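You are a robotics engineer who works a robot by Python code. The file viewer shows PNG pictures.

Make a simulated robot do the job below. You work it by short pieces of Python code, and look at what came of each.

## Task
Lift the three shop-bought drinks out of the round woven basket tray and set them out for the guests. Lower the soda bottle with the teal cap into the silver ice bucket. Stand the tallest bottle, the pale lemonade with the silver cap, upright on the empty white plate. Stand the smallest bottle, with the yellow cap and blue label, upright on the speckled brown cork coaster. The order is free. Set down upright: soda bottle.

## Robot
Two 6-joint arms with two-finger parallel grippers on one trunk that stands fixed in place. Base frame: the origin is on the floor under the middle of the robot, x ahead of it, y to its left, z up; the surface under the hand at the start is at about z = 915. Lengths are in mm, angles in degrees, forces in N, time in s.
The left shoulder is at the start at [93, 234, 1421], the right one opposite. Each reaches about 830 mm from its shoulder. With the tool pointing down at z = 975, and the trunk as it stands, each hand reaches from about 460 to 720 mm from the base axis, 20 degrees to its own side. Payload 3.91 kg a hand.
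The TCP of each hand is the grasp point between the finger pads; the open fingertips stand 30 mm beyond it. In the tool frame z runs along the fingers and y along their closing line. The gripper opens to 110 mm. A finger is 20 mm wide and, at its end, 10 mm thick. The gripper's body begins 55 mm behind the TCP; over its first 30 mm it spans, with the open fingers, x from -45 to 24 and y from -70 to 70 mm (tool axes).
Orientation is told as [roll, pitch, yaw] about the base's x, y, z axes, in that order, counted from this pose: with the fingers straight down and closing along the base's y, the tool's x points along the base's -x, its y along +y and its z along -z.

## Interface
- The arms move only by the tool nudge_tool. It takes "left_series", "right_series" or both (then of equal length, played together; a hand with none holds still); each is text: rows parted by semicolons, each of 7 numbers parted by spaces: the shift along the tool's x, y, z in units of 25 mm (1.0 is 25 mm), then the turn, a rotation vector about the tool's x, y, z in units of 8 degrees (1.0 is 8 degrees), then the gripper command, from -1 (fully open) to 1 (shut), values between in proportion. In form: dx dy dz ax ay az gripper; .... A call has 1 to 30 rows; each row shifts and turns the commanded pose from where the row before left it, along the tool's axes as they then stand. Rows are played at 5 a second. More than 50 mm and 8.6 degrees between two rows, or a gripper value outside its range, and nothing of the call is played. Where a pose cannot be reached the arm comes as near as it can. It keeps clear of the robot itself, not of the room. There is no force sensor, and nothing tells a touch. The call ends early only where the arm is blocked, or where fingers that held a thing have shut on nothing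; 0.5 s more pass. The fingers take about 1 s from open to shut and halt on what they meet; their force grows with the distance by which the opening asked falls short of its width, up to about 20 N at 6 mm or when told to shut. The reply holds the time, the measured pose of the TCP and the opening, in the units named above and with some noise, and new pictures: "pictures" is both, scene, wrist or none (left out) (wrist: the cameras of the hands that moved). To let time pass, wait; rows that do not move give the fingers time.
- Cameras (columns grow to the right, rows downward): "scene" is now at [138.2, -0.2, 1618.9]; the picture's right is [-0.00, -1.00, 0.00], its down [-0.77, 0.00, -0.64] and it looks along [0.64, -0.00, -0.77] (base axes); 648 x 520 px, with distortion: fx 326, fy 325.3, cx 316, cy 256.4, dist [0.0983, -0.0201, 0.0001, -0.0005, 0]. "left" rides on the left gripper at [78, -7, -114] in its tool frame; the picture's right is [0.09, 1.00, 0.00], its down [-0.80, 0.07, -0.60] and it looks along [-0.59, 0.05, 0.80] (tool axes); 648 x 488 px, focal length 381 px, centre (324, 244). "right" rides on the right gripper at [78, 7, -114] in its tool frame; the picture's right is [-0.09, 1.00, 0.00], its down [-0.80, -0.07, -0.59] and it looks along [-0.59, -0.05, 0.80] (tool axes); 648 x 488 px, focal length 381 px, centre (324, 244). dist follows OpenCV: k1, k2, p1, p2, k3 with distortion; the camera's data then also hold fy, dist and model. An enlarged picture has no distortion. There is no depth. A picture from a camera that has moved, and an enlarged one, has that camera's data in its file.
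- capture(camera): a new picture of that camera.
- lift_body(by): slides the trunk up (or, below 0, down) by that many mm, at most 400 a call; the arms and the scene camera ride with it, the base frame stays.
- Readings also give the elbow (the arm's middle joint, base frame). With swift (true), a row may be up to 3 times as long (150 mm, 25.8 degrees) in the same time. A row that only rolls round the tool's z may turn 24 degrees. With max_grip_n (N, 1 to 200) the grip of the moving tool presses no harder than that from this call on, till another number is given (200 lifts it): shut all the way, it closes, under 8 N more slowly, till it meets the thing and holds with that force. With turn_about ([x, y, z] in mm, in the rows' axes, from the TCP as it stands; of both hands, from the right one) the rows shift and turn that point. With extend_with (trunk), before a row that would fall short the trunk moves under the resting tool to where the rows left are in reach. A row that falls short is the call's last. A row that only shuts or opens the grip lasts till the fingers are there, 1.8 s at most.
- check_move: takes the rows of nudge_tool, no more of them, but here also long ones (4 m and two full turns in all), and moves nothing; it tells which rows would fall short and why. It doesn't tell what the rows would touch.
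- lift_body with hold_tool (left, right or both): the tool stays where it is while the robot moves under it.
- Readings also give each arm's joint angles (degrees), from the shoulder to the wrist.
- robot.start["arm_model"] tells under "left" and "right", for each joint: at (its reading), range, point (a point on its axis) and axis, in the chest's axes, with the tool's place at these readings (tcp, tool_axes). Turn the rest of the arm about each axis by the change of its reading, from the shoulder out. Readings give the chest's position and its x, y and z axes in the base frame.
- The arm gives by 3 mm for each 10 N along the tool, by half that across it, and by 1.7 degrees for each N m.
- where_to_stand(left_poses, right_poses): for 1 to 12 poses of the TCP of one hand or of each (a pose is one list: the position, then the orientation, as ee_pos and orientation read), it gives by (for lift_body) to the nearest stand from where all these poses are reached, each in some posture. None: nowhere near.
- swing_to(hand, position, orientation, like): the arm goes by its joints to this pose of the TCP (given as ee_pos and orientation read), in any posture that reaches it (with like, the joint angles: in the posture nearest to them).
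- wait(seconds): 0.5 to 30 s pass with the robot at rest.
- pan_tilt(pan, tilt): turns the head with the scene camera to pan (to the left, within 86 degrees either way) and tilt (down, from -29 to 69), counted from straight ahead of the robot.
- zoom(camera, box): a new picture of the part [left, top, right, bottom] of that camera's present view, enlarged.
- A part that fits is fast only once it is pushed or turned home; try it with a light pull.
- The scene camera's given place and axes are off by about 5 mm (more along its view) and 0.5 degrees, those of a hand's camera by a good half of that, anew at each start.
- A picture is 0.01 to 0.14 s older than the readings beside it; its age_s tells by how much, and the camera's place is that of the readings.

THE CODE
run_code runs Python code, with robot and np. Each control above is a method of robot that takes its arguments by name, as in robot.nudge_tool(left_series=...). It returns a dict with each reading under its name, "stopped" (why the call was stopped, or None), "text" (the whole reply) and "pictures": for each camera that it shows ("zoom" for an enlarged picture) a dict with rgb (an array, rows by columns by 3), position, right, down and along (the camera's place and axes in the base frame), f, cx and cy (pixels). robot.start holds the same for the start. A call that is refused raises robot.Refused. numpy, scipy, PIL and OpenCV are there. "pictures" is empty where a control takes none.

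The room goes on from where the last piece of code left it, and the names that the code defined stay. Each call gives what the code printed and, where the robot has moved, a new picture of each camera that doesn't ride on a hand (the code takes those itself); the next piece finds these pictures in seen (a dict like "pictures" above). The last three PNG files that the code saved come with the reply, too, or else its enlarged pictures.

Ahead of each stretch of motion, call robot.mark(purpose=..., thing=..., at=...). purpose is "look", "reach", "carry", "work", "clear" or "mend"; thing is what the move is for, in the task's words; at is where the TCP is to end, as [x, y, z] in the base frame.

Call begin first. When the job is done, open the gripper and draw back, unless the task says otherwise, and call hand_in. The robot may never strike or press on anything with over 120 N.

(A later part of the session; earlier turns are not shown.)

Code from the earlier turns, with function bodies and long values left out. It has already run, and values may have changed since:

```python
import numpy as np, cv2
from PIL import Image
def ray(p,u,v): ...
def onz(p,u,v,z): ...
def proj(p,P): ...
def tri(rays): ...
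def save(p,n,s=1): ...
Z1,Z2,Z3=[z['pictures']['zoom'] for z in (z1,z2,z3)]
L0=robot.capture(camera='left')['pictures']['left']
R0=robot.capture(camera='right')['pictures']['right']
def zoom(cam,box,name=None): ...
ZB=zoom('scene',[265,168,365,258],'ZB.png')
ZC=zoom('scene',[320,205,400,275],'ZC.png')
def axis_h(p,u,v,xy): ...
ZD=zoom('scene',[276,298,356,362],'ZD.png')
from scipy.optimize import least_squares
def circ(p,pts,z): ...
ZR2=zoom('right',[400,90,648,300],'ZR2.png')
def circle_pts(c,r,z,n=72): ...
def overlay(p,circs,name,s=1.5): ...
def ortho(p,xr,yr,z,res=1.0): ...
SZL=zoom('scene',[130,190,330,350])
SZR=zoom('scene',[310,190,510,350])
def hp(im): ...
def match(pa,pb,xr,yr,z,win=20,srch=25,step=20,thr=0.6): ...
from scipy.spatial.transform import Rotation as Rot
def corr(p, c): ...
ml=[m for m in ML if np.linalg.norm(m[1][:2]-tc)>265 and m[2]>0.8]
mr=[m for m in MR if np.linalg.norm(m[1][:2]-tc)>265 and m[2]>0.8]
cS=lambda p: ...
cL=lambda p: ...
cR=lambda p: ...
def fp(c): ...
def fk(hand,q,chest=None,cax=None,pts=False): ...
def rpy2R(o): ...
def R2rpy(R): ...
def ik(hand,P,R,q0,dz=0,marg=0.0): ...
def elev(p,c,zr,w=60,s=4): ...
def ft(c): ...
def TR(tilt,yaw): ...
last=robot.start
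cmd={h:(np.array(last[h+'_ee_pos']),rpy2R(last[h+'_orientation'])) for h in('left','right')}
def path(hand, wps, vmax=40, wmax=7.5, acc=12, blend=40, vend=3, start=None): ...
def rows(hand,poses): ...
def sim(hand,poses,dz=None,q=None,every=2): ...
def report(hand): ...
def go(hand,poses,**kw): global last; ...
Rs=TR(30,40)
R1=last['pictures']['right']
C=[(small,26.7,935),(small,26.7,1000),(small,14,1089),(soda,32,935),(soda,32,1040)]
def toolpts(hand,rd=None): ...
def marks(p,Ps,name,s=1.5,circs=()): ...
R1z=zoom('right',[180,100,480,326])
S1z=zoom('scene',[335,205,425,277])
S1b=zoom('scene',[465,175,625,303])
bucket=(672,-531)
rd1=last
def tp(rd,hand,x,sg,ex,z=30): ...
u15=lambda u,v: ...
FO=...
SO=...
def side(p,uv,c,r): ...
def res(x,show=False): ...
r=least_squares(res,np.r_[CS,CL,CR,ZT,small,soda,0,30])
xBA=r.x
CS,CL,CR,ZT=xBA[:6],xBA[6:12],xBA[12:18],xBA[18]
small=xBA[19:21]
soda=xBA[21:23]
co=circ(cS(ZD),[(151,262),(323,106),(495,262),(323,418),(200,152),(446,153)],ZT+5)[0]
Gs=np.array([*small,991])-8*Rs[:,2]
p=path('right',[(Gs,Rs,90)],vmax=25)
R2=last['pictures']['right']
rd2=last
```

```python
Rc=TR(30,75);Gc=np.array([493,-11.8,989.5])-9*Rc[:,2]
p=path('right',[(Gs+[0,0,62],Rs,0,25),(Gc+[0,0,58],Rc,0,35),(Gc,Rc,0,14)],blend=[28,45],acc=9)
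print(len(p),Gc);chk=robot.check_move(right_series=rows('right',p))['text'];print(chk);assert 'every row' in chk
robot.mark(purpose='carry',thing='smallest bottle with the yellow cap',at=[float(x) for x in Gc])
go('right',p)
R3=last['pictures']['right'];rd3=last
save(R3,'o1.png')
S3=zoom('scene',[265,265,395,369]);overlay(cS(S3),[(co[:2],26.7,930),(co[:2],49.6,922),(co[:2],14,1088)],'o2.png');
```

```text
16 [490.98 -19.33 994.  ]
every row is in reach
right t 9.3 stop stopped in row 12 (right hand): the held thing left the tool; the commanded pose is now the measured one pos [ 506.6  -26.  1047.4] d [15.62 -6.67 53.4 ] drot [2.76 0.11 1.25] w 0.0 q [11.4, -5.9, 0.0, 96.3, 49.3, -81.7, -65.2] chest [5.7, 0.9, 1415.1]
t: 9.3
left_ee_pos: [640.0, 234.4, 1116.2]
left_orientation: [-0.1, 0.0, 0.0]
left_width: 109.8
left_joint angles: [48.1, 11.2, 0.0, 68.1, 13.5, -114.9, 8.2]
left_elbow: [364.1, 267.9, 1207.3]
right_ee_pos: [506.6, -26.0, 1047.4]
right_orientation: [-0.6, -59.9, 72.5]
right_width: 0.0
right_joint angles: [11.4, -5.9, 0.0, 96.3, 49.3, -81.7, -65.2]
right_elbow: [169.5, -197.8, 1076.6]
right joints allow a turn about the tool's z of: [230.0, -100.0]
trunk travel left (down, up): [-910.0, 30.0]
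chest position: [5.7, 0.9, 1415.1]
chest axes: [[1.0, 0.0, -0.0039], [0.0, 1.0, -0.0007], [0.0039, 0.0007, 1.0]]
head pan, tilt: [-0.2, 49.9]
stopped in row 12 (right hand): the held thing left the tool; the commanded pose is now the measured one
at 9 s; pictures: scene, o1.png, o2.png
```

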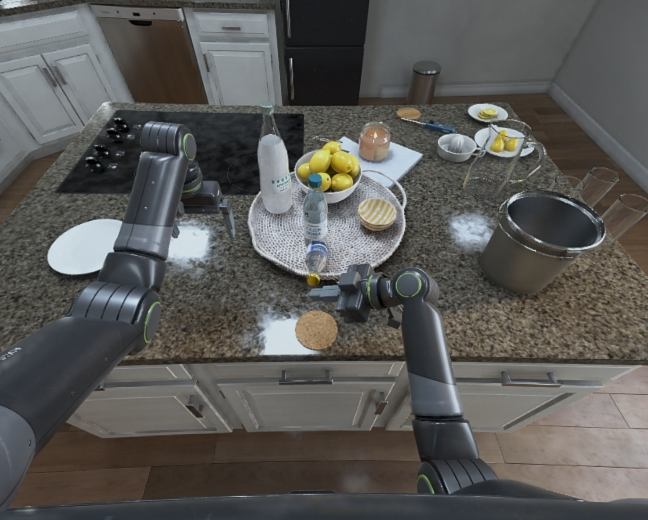

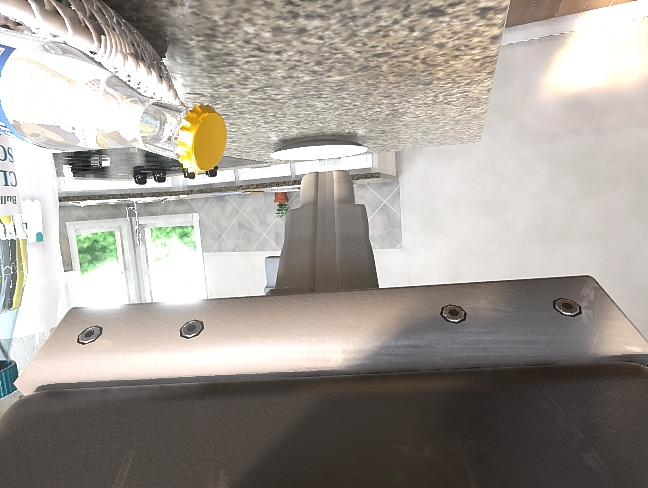

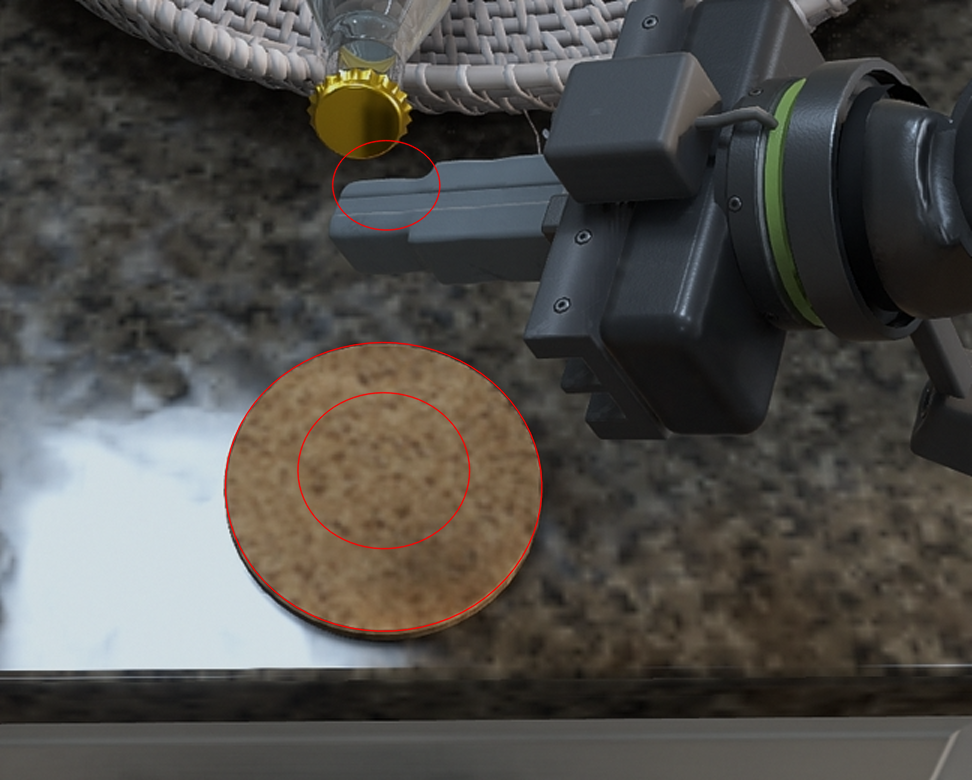

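```python
for i,(P,R,w) in enumerate(p): print(i+1,P-Gs,R2rpy(R),w)
cmd['right']=(np.array(last['right_ee_pos']),rpy2R(last['right_orientation']))
c=robot.capture(camera='right');print(c['text']);R4=c['pictures']['right']
Z1b=zoom('scene',[230,90,430,290],'o1.png')
S4=zoom('scene',[266,215,366,295]);save(S4,'o2.png',1.5)
R4z=zoom('right',[0,0,280,210]);save(R4z,'o3.png',1.5)
M=match(cS(Z1b),cS(Z1),(600,1000),(-300,220),925,win=20,srch=20,step=40,thr=0.6)
for Pa,Pb,m,_,_ in M[::2]: print(Pb[:2],(Pa-Pb)[:2],round(m,2))
```

```text
1 [0.   0.   5.08] [ -0. -60.  40.] 0.0
2 [ 0.    0.   18.39] [ -0. -60.  40.] 0.0
3 [-0.29  0.16 39.74] [  0.   -60.    40.05] 0.0
4 [-11.39   6.29  58.88] [  0.   -60.    41.96] 0.0
5 [-32.95  18.19  61.19] [ -0.   -60.    45.67] 0.0
6 [-55.7   30.75  60.63] [ -0.   -60.    49.59] 0.0
7 [-79.42  43.84  60.05] [  0.   -60.    53.67] 0.0
8 [-104.13   57.49   59.44] [  0.   -60.    57.93] 0.0
9 [-129.88   71.7    58.81] [  0.   -60.    62.36] 0.0
10 [-156.68   86.5    58.15] [  0.   -60.    66.98] 0.0
11 [-181.01   99.93   54.78] [  0.   -60.    71.17] 0.0
12 [-196.93  108.72   41.05] [ -0.   -60.    73.91] 0.0
13 [-202.46  111.77   24.06] [ -0.   -60.    74.86] 0.0
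14 [-203.28  112.23   10.8 ] [ -0. -60.  75.] 0.0
15 [-203.28  112.23    2.43] [ -0. -60.  75.] 0.0
16 [-203.28  112.23   -1.  ] [ -0. -60.  75.] 0.0
taken
[960. 180.] [0.26 0.11] 0.98
[960.  20.] [-0.16  0.2 ] 0.94
[960. -60.] [-0.27  0.08] 0.98
[ 960. -180.] [-0.85  0.07] 0.97
[920.  60.] [-0.37 -0.08] 0.96
[920. -20.] [1.03 0.3 ] 0.9
[ 920. -100.] [-0.7   0.18] 0.95
[880. 140.] [-0.09  0.25] 0.98
[880.  60.] [-0.25  0.19] 0.95
[880. -20.] [-1.21  0.47] 0.87
[ 880. -100.] [-0.67  0.17] 0.95
[840. 100.] [-0.17  0.23] 0.96
[840.  20.] [-0.26  0.28] 0.95
[840. -60.] [-0.42  0.15] 0.95
[800. 180.] [-0.33  0.29] 0.98
[800. 100.] [-0.33  0.34] 0.96
[800.  20.] [-0.52  0.25] 0.94
[800. -60.] [-0.53  0.33] 0.94
[760. 180.] [-0.33  0.32] 0.99
[760. 100.] [-0.38  0.45] 0.94
[760.  20.] [-0.14  0.69] 0.74
[ 760. -180.] [-0.75  0.45] 0.8
[720. 180.] [-0.1   0.06] 1.0
[720.  60.] [-0.11  0.61] 0.95
[ 720. -100.] [-0.71  0.72] 0.62
[680. 180.] [-0.12  0.05] 1.0
[680. -60.] [-0.59  0.45] 0.86
at 9 s; pictures: o1.png, o2.png, o3.png
```

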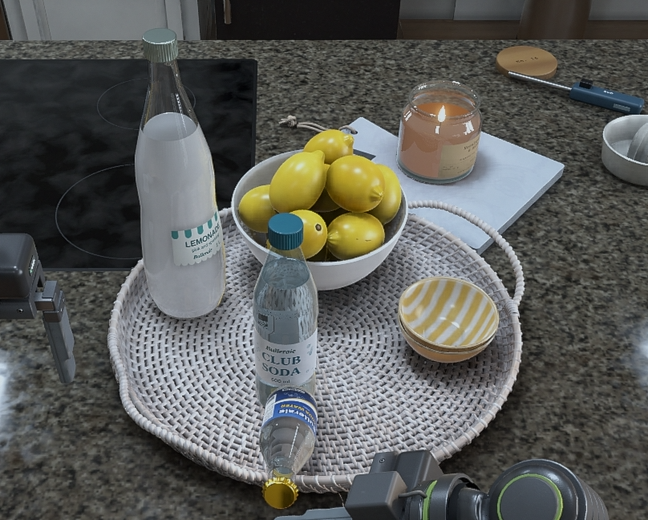

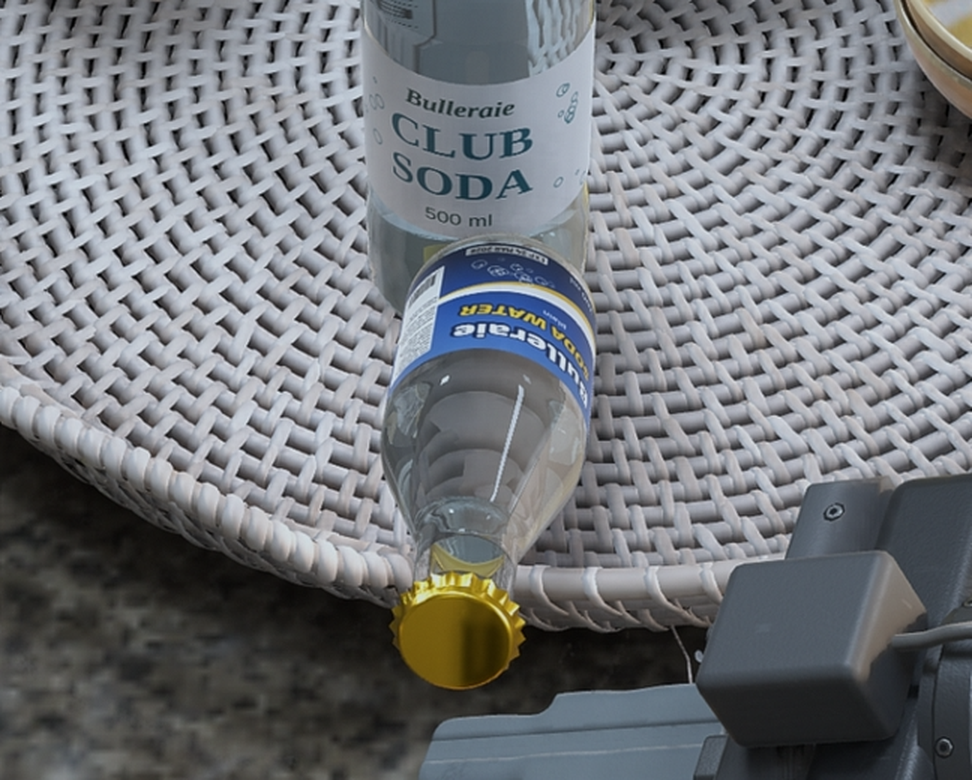

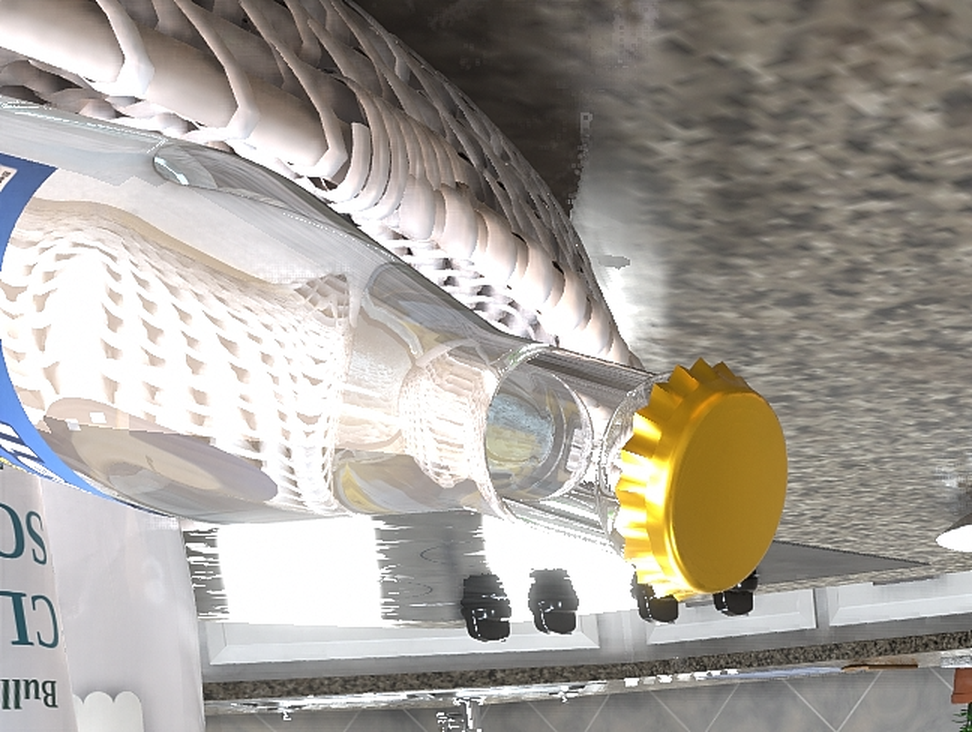

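```python
capT,e=tri([ray(cS(S4),*u15(456,639)),ray(cR(R4z),*u15(729,491))]);print('cap',capT,e)
def dline(p,uv,A,d):
    o,r=ray(p,*uv);n=np.cross(r,d);return abs((A-o)@n)/np.linalg.norm(n)
obs=[(cS(S4),u15(388,400),26.7),(cS(S4),u15(406,300),26.7),(cS(S4),u15(590,425),26.7),(cS(S4),u15(597,340),26.7),(cR(R4z),u15(10,98),26.7),(cR(R4z),u15(130,125),26.7),(cR(R4z),u15(10,465),26.7),(cR(R4z),u15(110,497),26.7),(cR(R4z),u15(600,359),12.5),(cR(R4z),u15(570,537),12.5)]
def ax(x): return np.array([np.cos(x[1])*np.cos(x[0]),np.cos(x[1])*np.sin(x[0]),np.sin(x[1])])
r=least_squares(lambda x:[dline(p_,uv,capT,ax(x))-rr for p_,uv,rr in obs],[np.pi-.1,.3]);A=ax(r.x);print(np.degrees(r.x),A,r.fun)
base=capT-165*A;print('base',base,'lowest',base[2]-25*np.cos(r.x[1]))
prof=[(0,13.5),(7,15),(10,12.5),(32,12.5),(60,20),(80,25.5),(92,26.7),(130,26.7),(158,26.7),(165,23)]
def rings(p,top,A,prof,name,s=1.5,im=None):
    im=cv2.resize(p['rgb'].copy(),None,fx=s,fy=s,interpolation=cv2.INTER_CUBIC) if im is None else im
    e1=np.cross(A,[.1,1,0]);e1/=np.linalg.norm(e1);e2=np.cross(A,e1);a=np.linspace(0,2*np.pi,60)[:,None]
    for d,rr in prof:
        uv=(proj(p,top-d*A+rr*(np.cos(a)*e1+np.sin(a)*e2))+.5)*s-.5
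        cv2.polylines(im,[np.round(uv*16).astype(np.int32)],False,(255,0,0),1,cv2.LINE_AA,4)
    if name: Image.fromarray(im).save(name)
    return im
rings(cS(S4),capT,A,prof,'o1.png');rings(cR(R4z),capT,A,prof,'o2.png')
for d,rr in prof: print(d,capT-d*A+rr*np.cross(np.cross([0,0,1],A)/np.linalg.norm(A[:2]),A))
P2=np.array(rd2['right_ee_pos']);Rr=rpy2R(rd2['right_orientation'])
im=marks(cR(R2),np.array([P2+Rr@[x,y,z] for x in(-10,10) for y in(-27,27) for z in(10,30)]),None)
rings(cR(R2),np.array([*small,1091.5]),np.array([0,0,1.]),prof,'o3.png',im=im);
```

```text
cap [ 572.1    -4.62 1005.  ] [0.5, 0.5]
[174.79  20.6 ] [-0.93  0.09  0.35] [ 0.26  0.87  0.65  0.48  0.1   0.54  0.38  0.21  0.19 -0.56]
base [725.91 -18.65 946.95] lowest 923.5460467221352
0 [567.37  -4.19 992.36]
7 [573.36  -4.73 988.5 ]
10 [577.04  -5.07 989.78]
32 [597.55  -6.94 982.04]
60 [621.02  -9.08 965.17]
80 [637.74 -10.61 952.98]
92 [648.5  -11.59 947.64]
130 [683.93 -14.82 934.27]
158 [710.03 -17.2  924.42]
165 [717.85 -17.92 925.42]
at 9 s; pictures: o1.png, o2.png, o3.png
```

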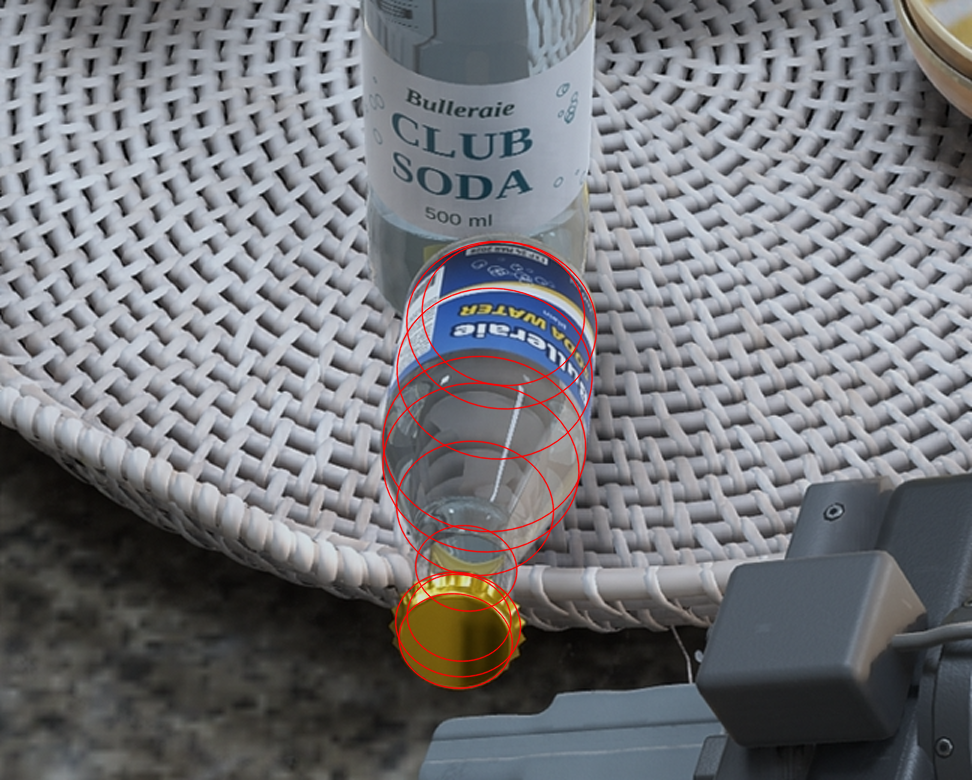

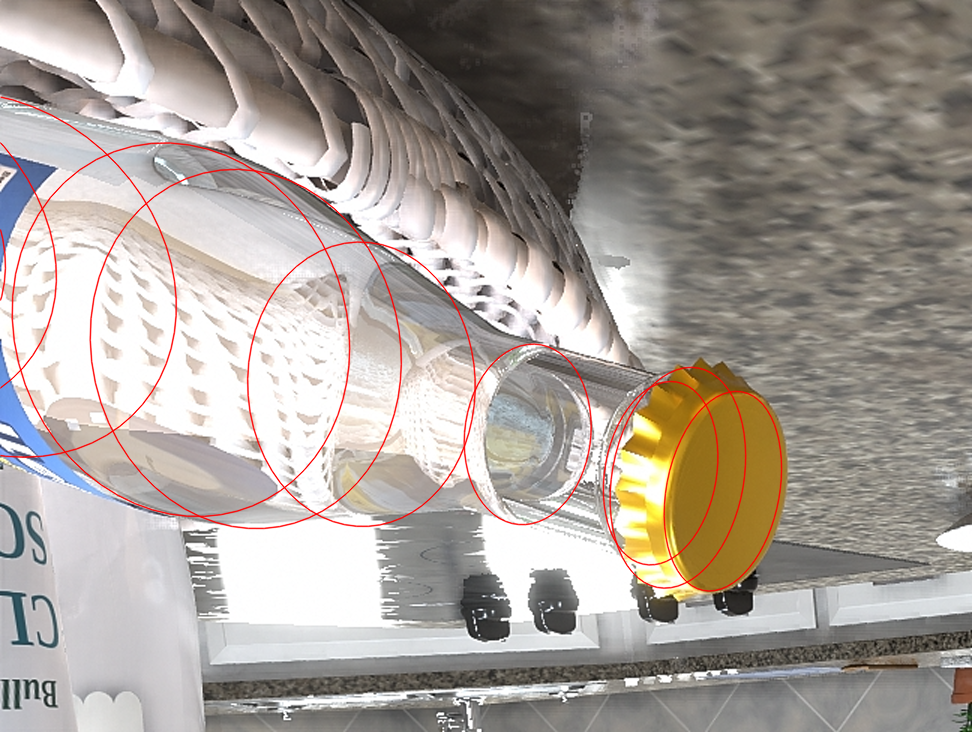

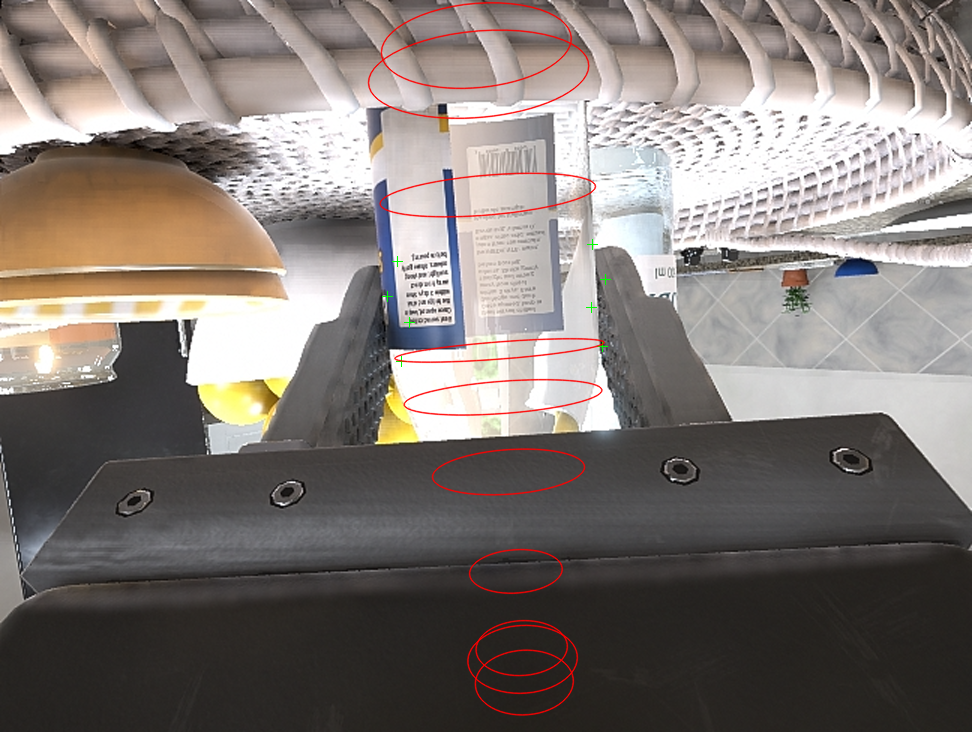

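```python
hh=np.cross(A,[0,0,1.]);hh/=np.linalg.norm(hh);uu=np.cross(hh,A)
if uu[2]<0: uu=-uu
print(hh,uu)
def neckpose(beta,psi,d=22,off=6):
    b,ps=np.radians([beta,psi]);n=hh*np.cos(ps)-uu*np.sin(ps)
    z=-A*np.sin(b)+n*np.cos(b);x=-A*np.cos(b)-n*np.sin(b);y=np.cross(z,x)
    return capT-d*A-off*z,np.stack([x,y,z],1)
def handpts(P,R,w):
    L=[[x,sg*(w/2+t),z] for sg in(-1,1) for x in(-10,0,10) for z in np.linspace(-55,30,18) for t in (0,11 if z>8 else 17)]
    L+=[[x,y,z] for x in(-24,0,24) for y in np.linspace(-70,70,11) for z in(-55,-85,-110)]
    L+=[[-45,y,z] for y in(-22,0,22) for z in(-55,-100)]+[[78+x,y,-114+z] for x in(-22,25) for y in(-30,30) for z in(-30,15)]
    return P+np.array(L)@R.T
def dist_rev(X,top,A,prof):
    d=(top-X)@A;rad=np.linalg.norm(X-top+d[:,None]*A,axis=1);pr=np.array(prof,float)
    ds=np.linspace(0,pr[-1,0],120);rs=np.interp(ds,pr[:,0],pr[:,1])
    return np.hypot(d[:,None]-ds,np.maximum(rad[:,None]-rs,0)).min()
for psi in (5,15,25):
    Gn,Rn=neckpose(20,psi);print(psi,Gn,R2rpy(Rn),Rn[:,2])
    sim('right',[(Gn-55*Rn[:,2],Rn,60),(Gn,Rn,60)],every=1)
Gn,Rn=neckpose(20,15)
P0,Ra=cmd['right'];Rm=Rot.from_rotvec(.45*Rot.from_matrix(Rn@Ra.T).as_rotvec()).as_matrix()@Ra
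pre=Gn-50*Rn[:,2]
p=path('right',[((P0+pre)/2+[-4,-22,0],Rm,50),(pre,Rn,62)],blend=30)
for P,R,w in p:
    X=handpts(P,R,w);print(P,round(w),'bottle',round(dist_rev(X,capT,A,prof),1),'minz',X[:,2].min().round())
print(robot.check_move(right_series=rows('right',p+[(Gn,Rn,62)]))['text'])
X=handpts(Gn,Rn,62);print(dist_rev(X,capT,A,prof),X[:,2].min(),np.hypot(np.linalg.norm(X[:,:2]-[854,-45],axis=1)-226,X[:,2]-950).min())
```

```text
[ 0.09  1.   -0.  ] [ 0.35 -0.03  0.94]
5 [590.35 -11.92 998.44] [-78.07 -17.62 153.84] [ 0.38  0.91 -0.2 ]
0 [ 570.  -62. 1009.] q [  18.    3.   68.   83.  -64. -162.] err 0.0 cam [ 594. -198. 1008.] wr [ 499. -234. 1047.] el [ 211. -249. 1090.] 60
1 [590. -12. 998.] q [  23.   -2.   58.   82.  -60. -166.] err 0.0 cam [ 614. -148.  997.] wr [ 519. -184. 1036.] el [ 238. -216. 1101.] 60
15 [590.71 -11.79 999.35] [-68.95 -14.34 154.85] [ 0.32  0.88 -0.35]
0 [ 573.  -60. 1018.] q [  20.    3.   72.   71.  -69. -154.] err 0.0 cam [ 606. -193. 1039.] wr [ 513. -228. 1085.] el [ 224. -247. 1095.] 60
1 [591. -12. 999.] q [  25.   -2.   62.   69.  -64. -159.] err 0.0 cam [ 623. -145. 1020.] wr [ 531. -179. 1065.] el [ 245. -213. 1105.] 60
25 [ 591.06  -11.48 1000.21] [-59.89 -11.26 156.36] [ 0.26  0.83 -0.49]
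0 [ 577.  -57. 1027.] q [  23.    2.   75.   60.  -75. -149.] err 0.0 cam [ 618. -183. 1068.] wr [ 528. -215. 1121.] el [ 239. -240. 1102.] 60
1 [ 591.  -11. 1000.] q [  27.   -3.   65.   57.  -69. -154.] err 0.0 cam [ 632. -137. 1041.] wr [ 542. -169. 1094.] el [ 255. -208. 1111.] 60
[ 507.66  -27.3  1046.86] 2 bottle 49.1 minz 1006.0
[ 510.52  -30.8  1045.41] 6 bottle 43.1 minz 1003.0
[ 515.18  -36.52 1043.04] 14 bottle 34.2 minz 998.0
[ 521.37  -43.9  1039.91] 24 bottle 26.2 minz 992.0
[ 527.8   -49.8  1036.79] 33 bottle 23.8 minz 988.0
[ 534.26  -53.98 1033.79] 40 bottle 23.7 minz 985.0
[ 540.76  -56.74 1030.88] 46 bottle 24.2 minz 984.0
[ 547.29  -58.3  1028.05] 51 bottle 24.8 minz 984.0
[ 553.84  -58.83 1025.28] 54 bottle 25.4 minz 980.0
[ 560.1  -58.5 1022.7] 57 bottle 25.2 minz 975.0
[ 565.3   -57.69 1020.61] 59 bottle 25.0 minz 972.0
[ 569.37  -56.94 1018.97] 60 bottle 23.7 minz 969.0
[ 572.34  -56.39 1017.78] 61 bottle 23.1 minz 967.0
[ 574.18  -56.05 1017.04] 62 bottle 22.8 minz 966.0
[ 574.9   -55.92 1016.75] 62 bottle 22.7 minz 966.0
every row is in reach
16.49535520008339 948.4549287011858 33.632764359779614
at 9 s; pictures: scene
```

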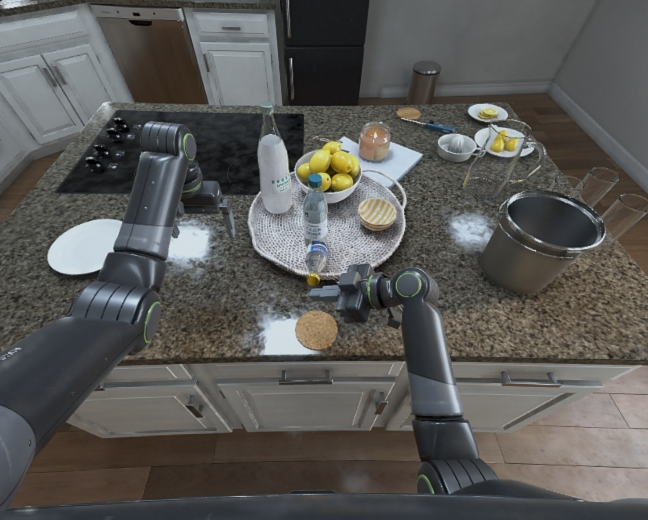

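```python
p=path('right',[((P0+pre)/2+[-4,-22,0],Rm,50),(pre,Rn,62),(Gn,Rn,62,18)],blend=[30,16])
print(len(p),min(dist_rev(handpts(*x),capT,A,prof) for x in p))
robot.mark(purpose='mend',thing='smallest bottle with the yellow cap',at=[float(x) for x in Gn])
go('right',p)
def padpts(hand,zs=(0,30)):
    P=np.array(last[hand+'_ee_pos']);R=rpy2R(last[hand+'_orientation']);w=last[hand+'_width']/2
    return np.array([P+R@[x,y,z] for y in(-w,w) for x in(-10,10) for z in zs])
R5=zoom('right',[170,90,480,323]);rings(cR(R5),capT,A,prof,'o1.png',im=marks(cR(R5),padpts('right',(6,30)),None))
S5=zoom('scene',[270,225,390,321]);rings(cS(S5),capT,A,prof,'o2.png',im=marks(cS(S5),padpts('right'),None));
```

```text
16 16.49535520008339
right t 13.0 stop None pos [591.3 -12.5 999.7] d [ 0.59 -0.71  0.35] drot [0.09 0.15 0.01] w 62.6 q [23.3, -2.0, 0.0, 64.9, 68.1, -64.4, -157.9] chest [6.3, 0.9, 1414.8]
at 13 s; pictures: scene, o1.png, o2.png
```

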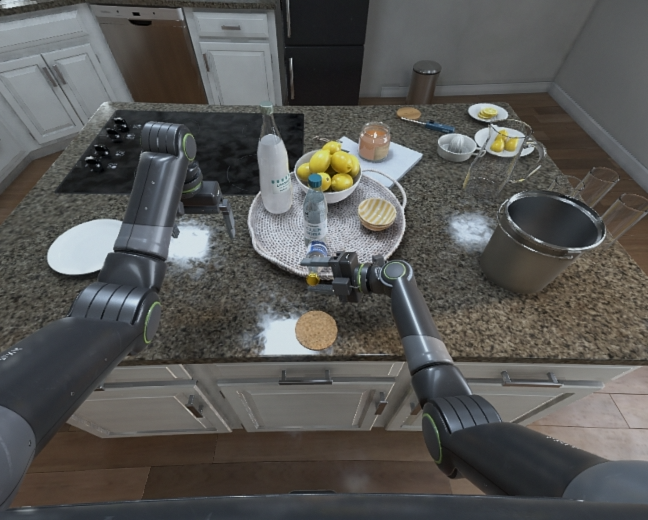

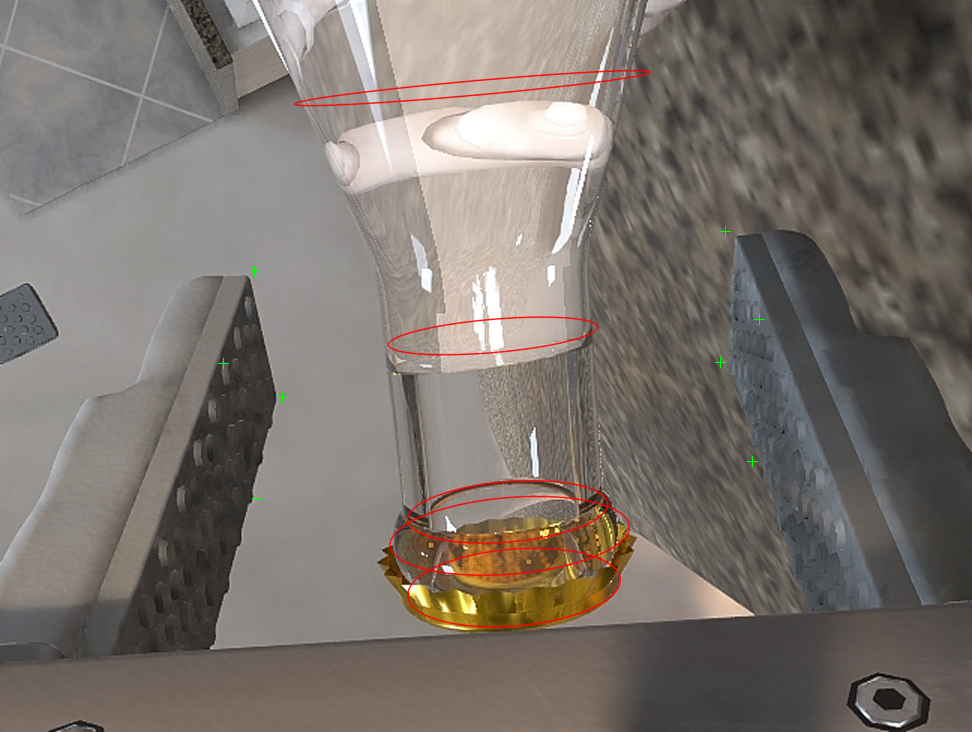

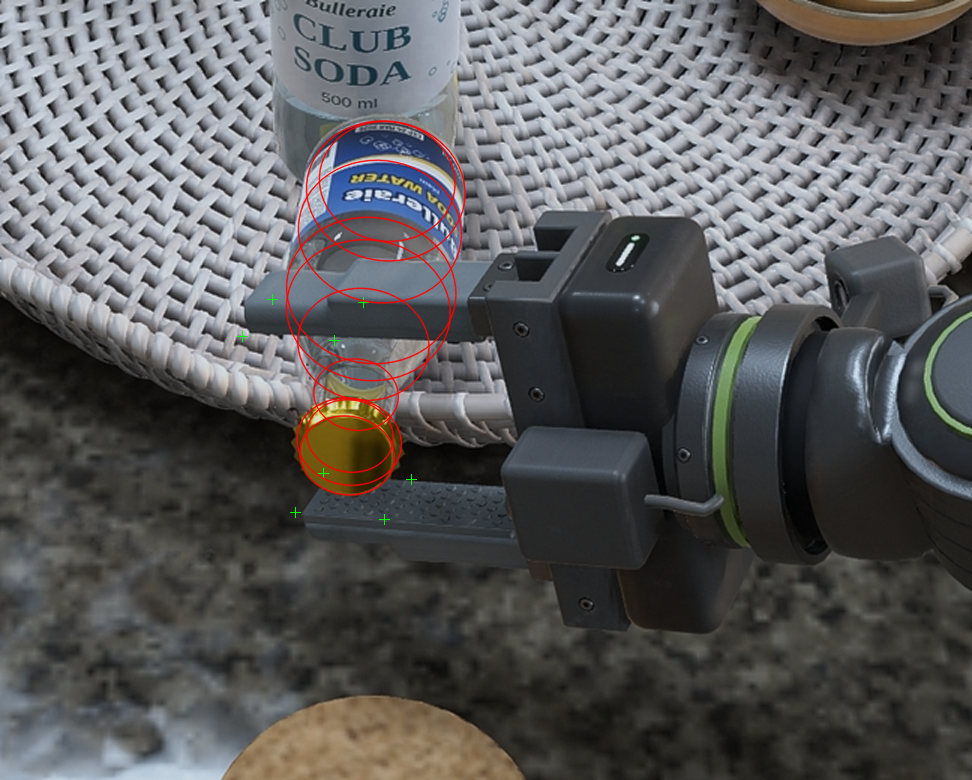

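```python
Gn,Rn=neckpose(20,15,d=24.5)
go('right',[(Gn,Rn,50),(Gn,Rn,0)])
R6=zoom('right',[170,90,480,323]);rings(cR(R6),capT,A,prof,'o1.png',im=marks(cR(R6),padpts('right',(6,30)),None));rd6=last
th0=np.arcsin(A[2]);poses=[]
for s in np.linspace(0,1,15)[1:]:
    s=s*s*(3-2*s)
    Q=Rot.from_rotvec(np.radians([0,0,-28*s])).as_matrix()@Rot.from_rotvec(hh*(np.pi/2-th0)*s).as_matrix()
    th=th0+(np.pi/2-th0)*s
    b=np.array([base[0]-42*s,base[1]+4*s,base[2]+24*(np.cos(th)-np.cos(th0))+15*s])
    poses.append((b+Q@(Gn-base),Q@Rn,0))
print(Q@A,b,R2rpy(poses[-1][1]));sim('right',poses,every=3)
print(robot.check_move(right_series=rows('right',poses))['text'])
```

```text
right t 13.8 stop None pos [593.3 -14.  999.8] d [ 0.26 -2.    1.33] drot [-0.01  0.11  0.1 ] w 25.2 q [23.8, -1.8, 0.0, 64.1, 68.4, -64.2, -158.1] chest [6.4, 0.7, 1414.8]
[ 0. -0.  1.] [683.91 -14.65 939.48] [  0.   -70.    71.79]
0 [ 593.  -11. 1001.] q [  25.   -2.   62.   68.  -64. -157.] err 0.0 cam [ 625. -144. 1020.] wr [ 533. -178. 1068.] el [ 247. -213. 1106.] 0
3 [ 602.   -1. 1029.] q [  27.   -3.   67.   62.  -66. -136.] err 0.0 cam [ 625. -137. 1038.] wr [ 543. -166. 1104.] el [ 255. -205. 1111.] 0
6 [ 628.    5. 1064.] q [  32.   -2.   65.   60.  -68. -108.] err 0.0 cam [ 630. -133. 1055.] wr [ 572. -159. 1143.] el [ 285. -204. 1129.] 0
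9 [ 661.   -5. 1081.] q [ 39.   1.  56.  66. -67. -89.] err 0.0 cam [ 638. -139. 1056.] wr [ 607. -172. 1155.] el [ 320. -215. 1155.] 0
12 [ 681.  -19. 1082.] q [ 43.   3.  48.  74. -66. -82.] err 0.0 cam [ 640. -146. 1049.] wr [ 625. -188. 1148.] el [ 338. -225. 1171.] 0
13 [ 682.  -20. 1082.] q [ 43.   3.  47.  74. -65. -82.] err 0.0 cam [ 640. -147. 1048.] wr [ 626. -190. 1147.] el [ 339. -226. 1172.] 0
every row is in reach
at 14 s; pictures: scene, o1.png
```

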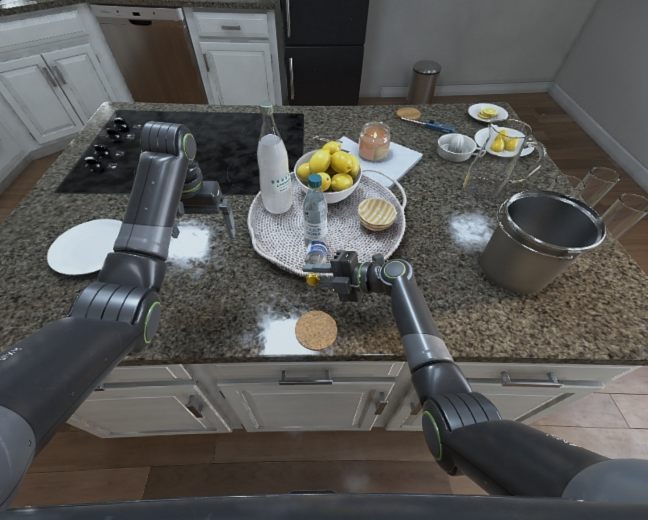

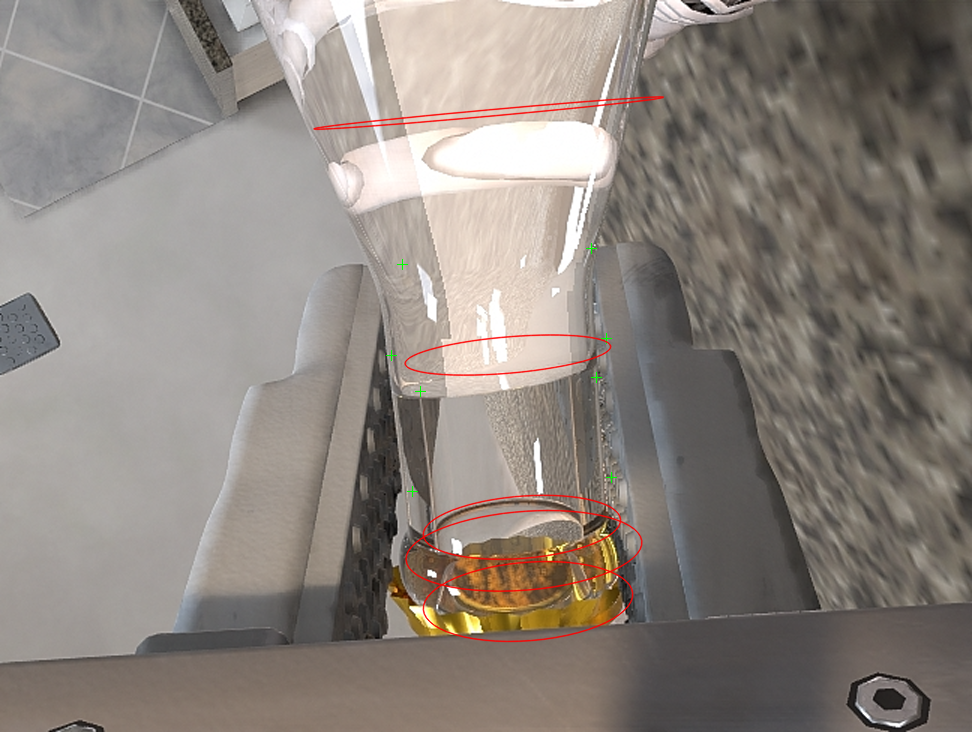

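```python
c=robot.capture(camera='right');print({k:v for k,v in c.items() if k!='pictures'})
R7=zoom('right',[260,160,410,295]);save(R7,'o1.png',1.5)
S7=zoom('scene',[290,250,360,306]);save(S7,'o2.png',1.5)
```

```text
{'stopped': None, 'text': 'taken', 'taken': ''}
at 14 s; pictures: o1.png, o2.png
```

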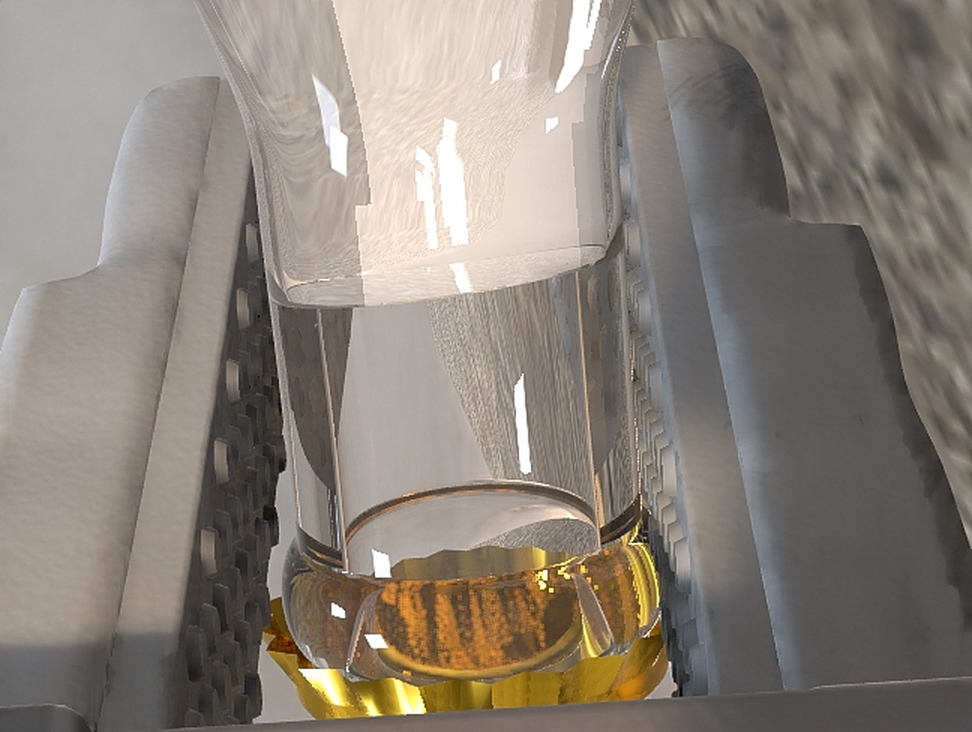

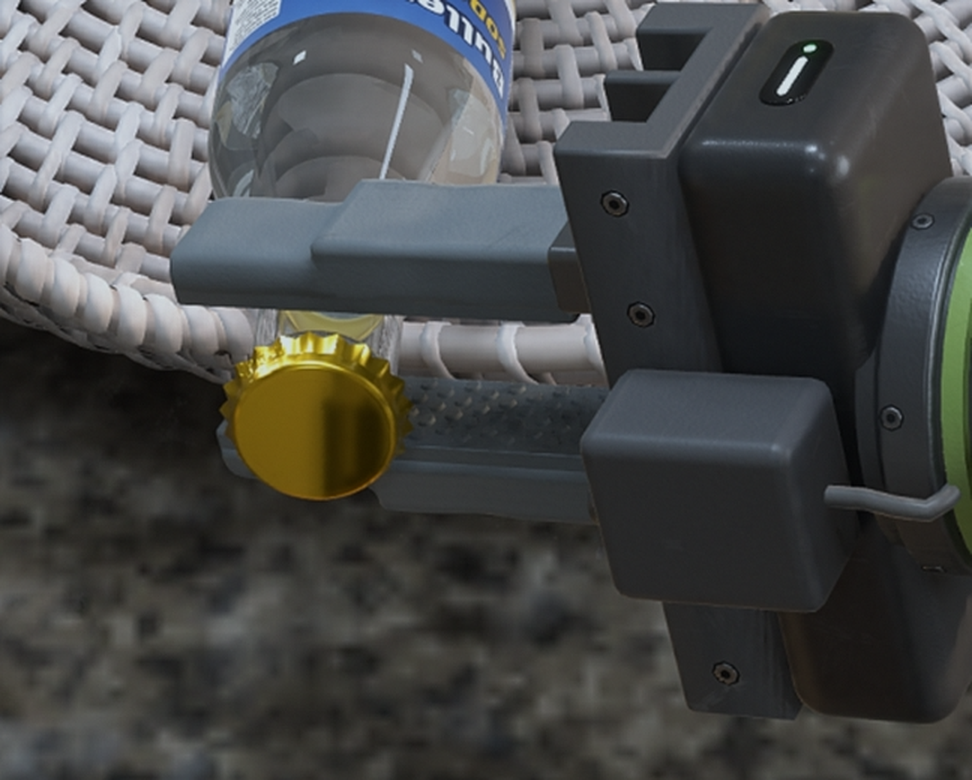

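```python
poses=[]
for s in np.linspace(0,1,19)[1:]:
    s=s*s*(3-2*s)
    Q=Rot.from_rotvec(np.radians([0,0,-28*s])).as_matrix()@Rot.from_rotvec(hh*(np.pi/2-th0)*s).as_matrix()
    th=th0+(np.pi/2-th0)*s
    b=np.array([base[0]-42*s,base[1]+4*s,base[2]+24*(np.cos(th)-np.cos(th0))+20*s])
    poses.append((b+Q@(Gn-base),Q@Rn,0))
robot.mark(purpose='mend',thing='smallest bottle with the yellow cap',at=[float(x) for x in poses[-1][0]])
go('right',poses)
def meas(hand): return np.array(last[hand+'_ee_pos']),rpy2R(last[hand+'_orientation'])
P6,R6_=np.array(rd6['right_ee_pos']),rpy2R(rd6['right_orientation'])
topT=R6_.T@(capT-P6);AT=R6_.T@A
P,R=meas('right');print(P+R@topT,R@AT)
R8=robot.capture(camera='right')['pictures']['right'];rings(cR(R8),P+R@topT,R@AT,prof,'o1.png')
S8=zoom('scene',[260,195,380,291]);rings(cS(S8),P+R@topT,R@AT,prof,'o2.png')
R8z=zoom('right',[260,160,410,295]);save(R8z,'o3.png',1.5)
```

```text
right t 18.3 stop None pos [ 682.8  -21.8 1085.8] d [ 0.66 -1.79 -1.23] drot [ 0.31 -0.   -0.11] w 25.0 q [40.9, 3.0, 0.0, 52.8, 72.7, -66.3, -78.6] chest [7.3, 0.1, 1416.1]
[ 684.37  -14.04 1108.21] [-0.01 -0.    1.  ]
at 18 s; pictures: scene, o1.png, o2.png, o3.png
```

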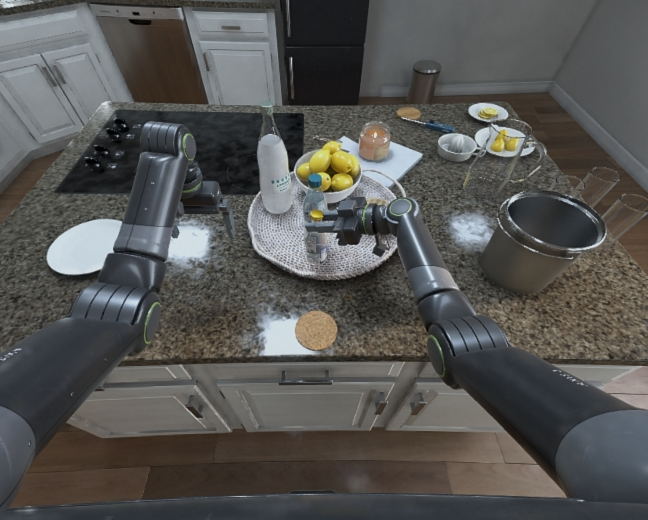

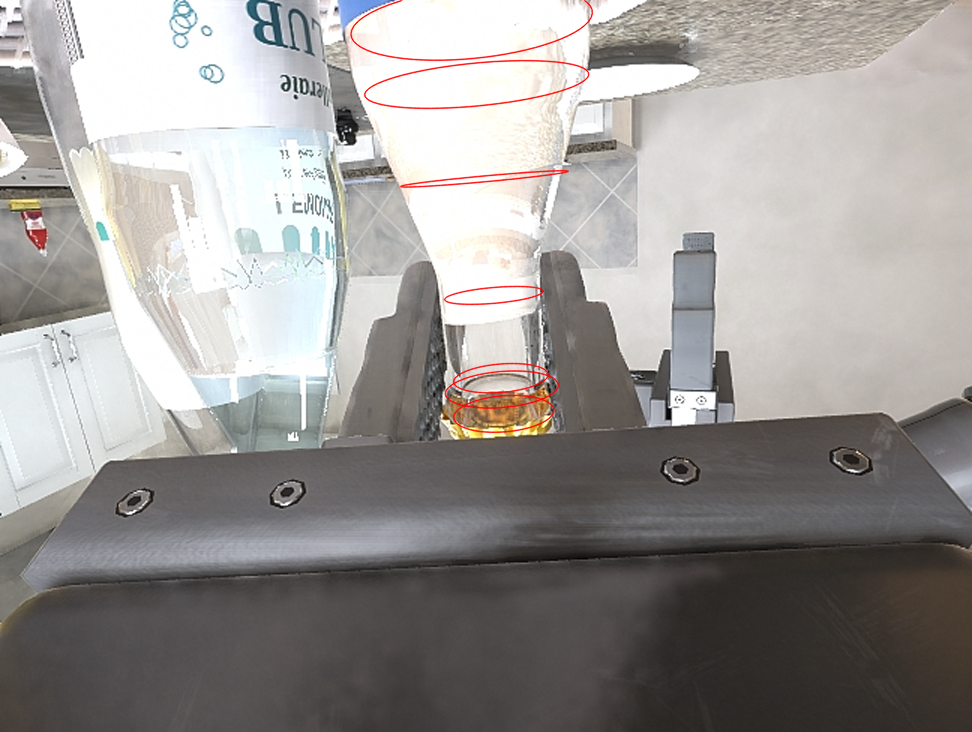

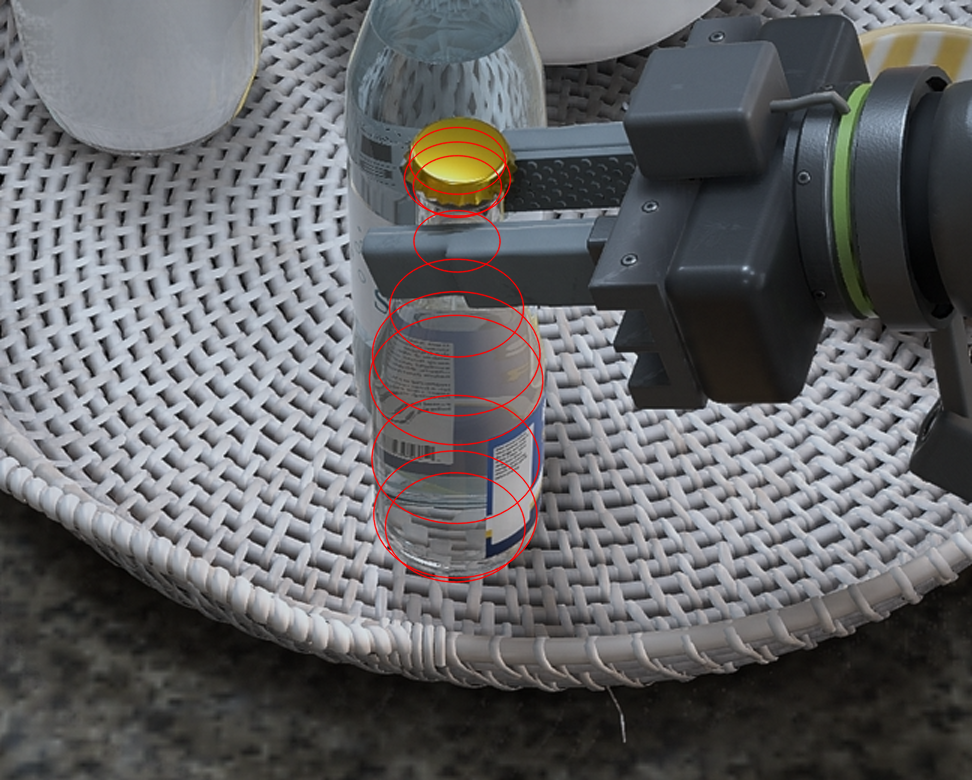

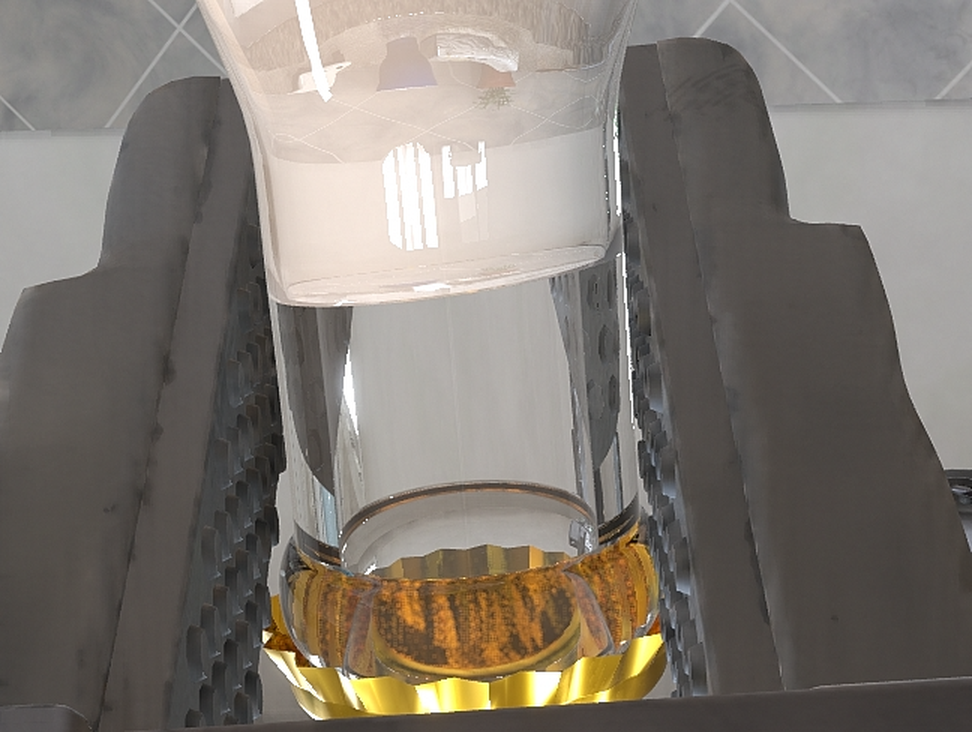

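```python
P,R=cmd['right'];Rc=TR(20,78)
Gc=np.array([493.5,-11.5,0])-(Rc@topT);Gc[2]=1063
p=path('right',[(P+[0,0,85],R,0,22),(Gc+[0,0,105],Rc,0,28),(Gc,Rc,0,12)],blend=[25,50],acc=7)
print(len(p),Gc);chk=robot.check_move(right_series=rows('right',p))['text'];print(chk);assert 'every row' in chk
robot.mark(purpose='carry',thing='smallest bottle with the yellow cap',at=[float(x) for x in Gc])
go('right',p)
P,R=meas('right');print(P+R@topT,R@AT)
S9=zoom('scene',[256,265,376,361]);rings(cS(S9),P+R@topT,R@AT,prof[::3],'o1.png')
R9z=zoom('right',[260,160,410,295]);save(R9z,'o2.png',1.5)
```

```text
19 [ 492.74  -19.37 1063.  ]
every row is in reach
right t 23.1 stop None pos [ 493.   -20.1 1062.8] d [ 0.26 -0.73 -0.2 ] drot [ 0.12 -0.   -0.14] w 25.0 q [10.8, -4.0, 0.0, 94.2, 62.9, -81.7, -71.5] chest [7.9, 1.0, 1415.6]
[ 493.71  -12.22 1085.21] [-0.01 -0.    1.  ]
at 23 s; pictures: scene, o1.png, o2.png
```

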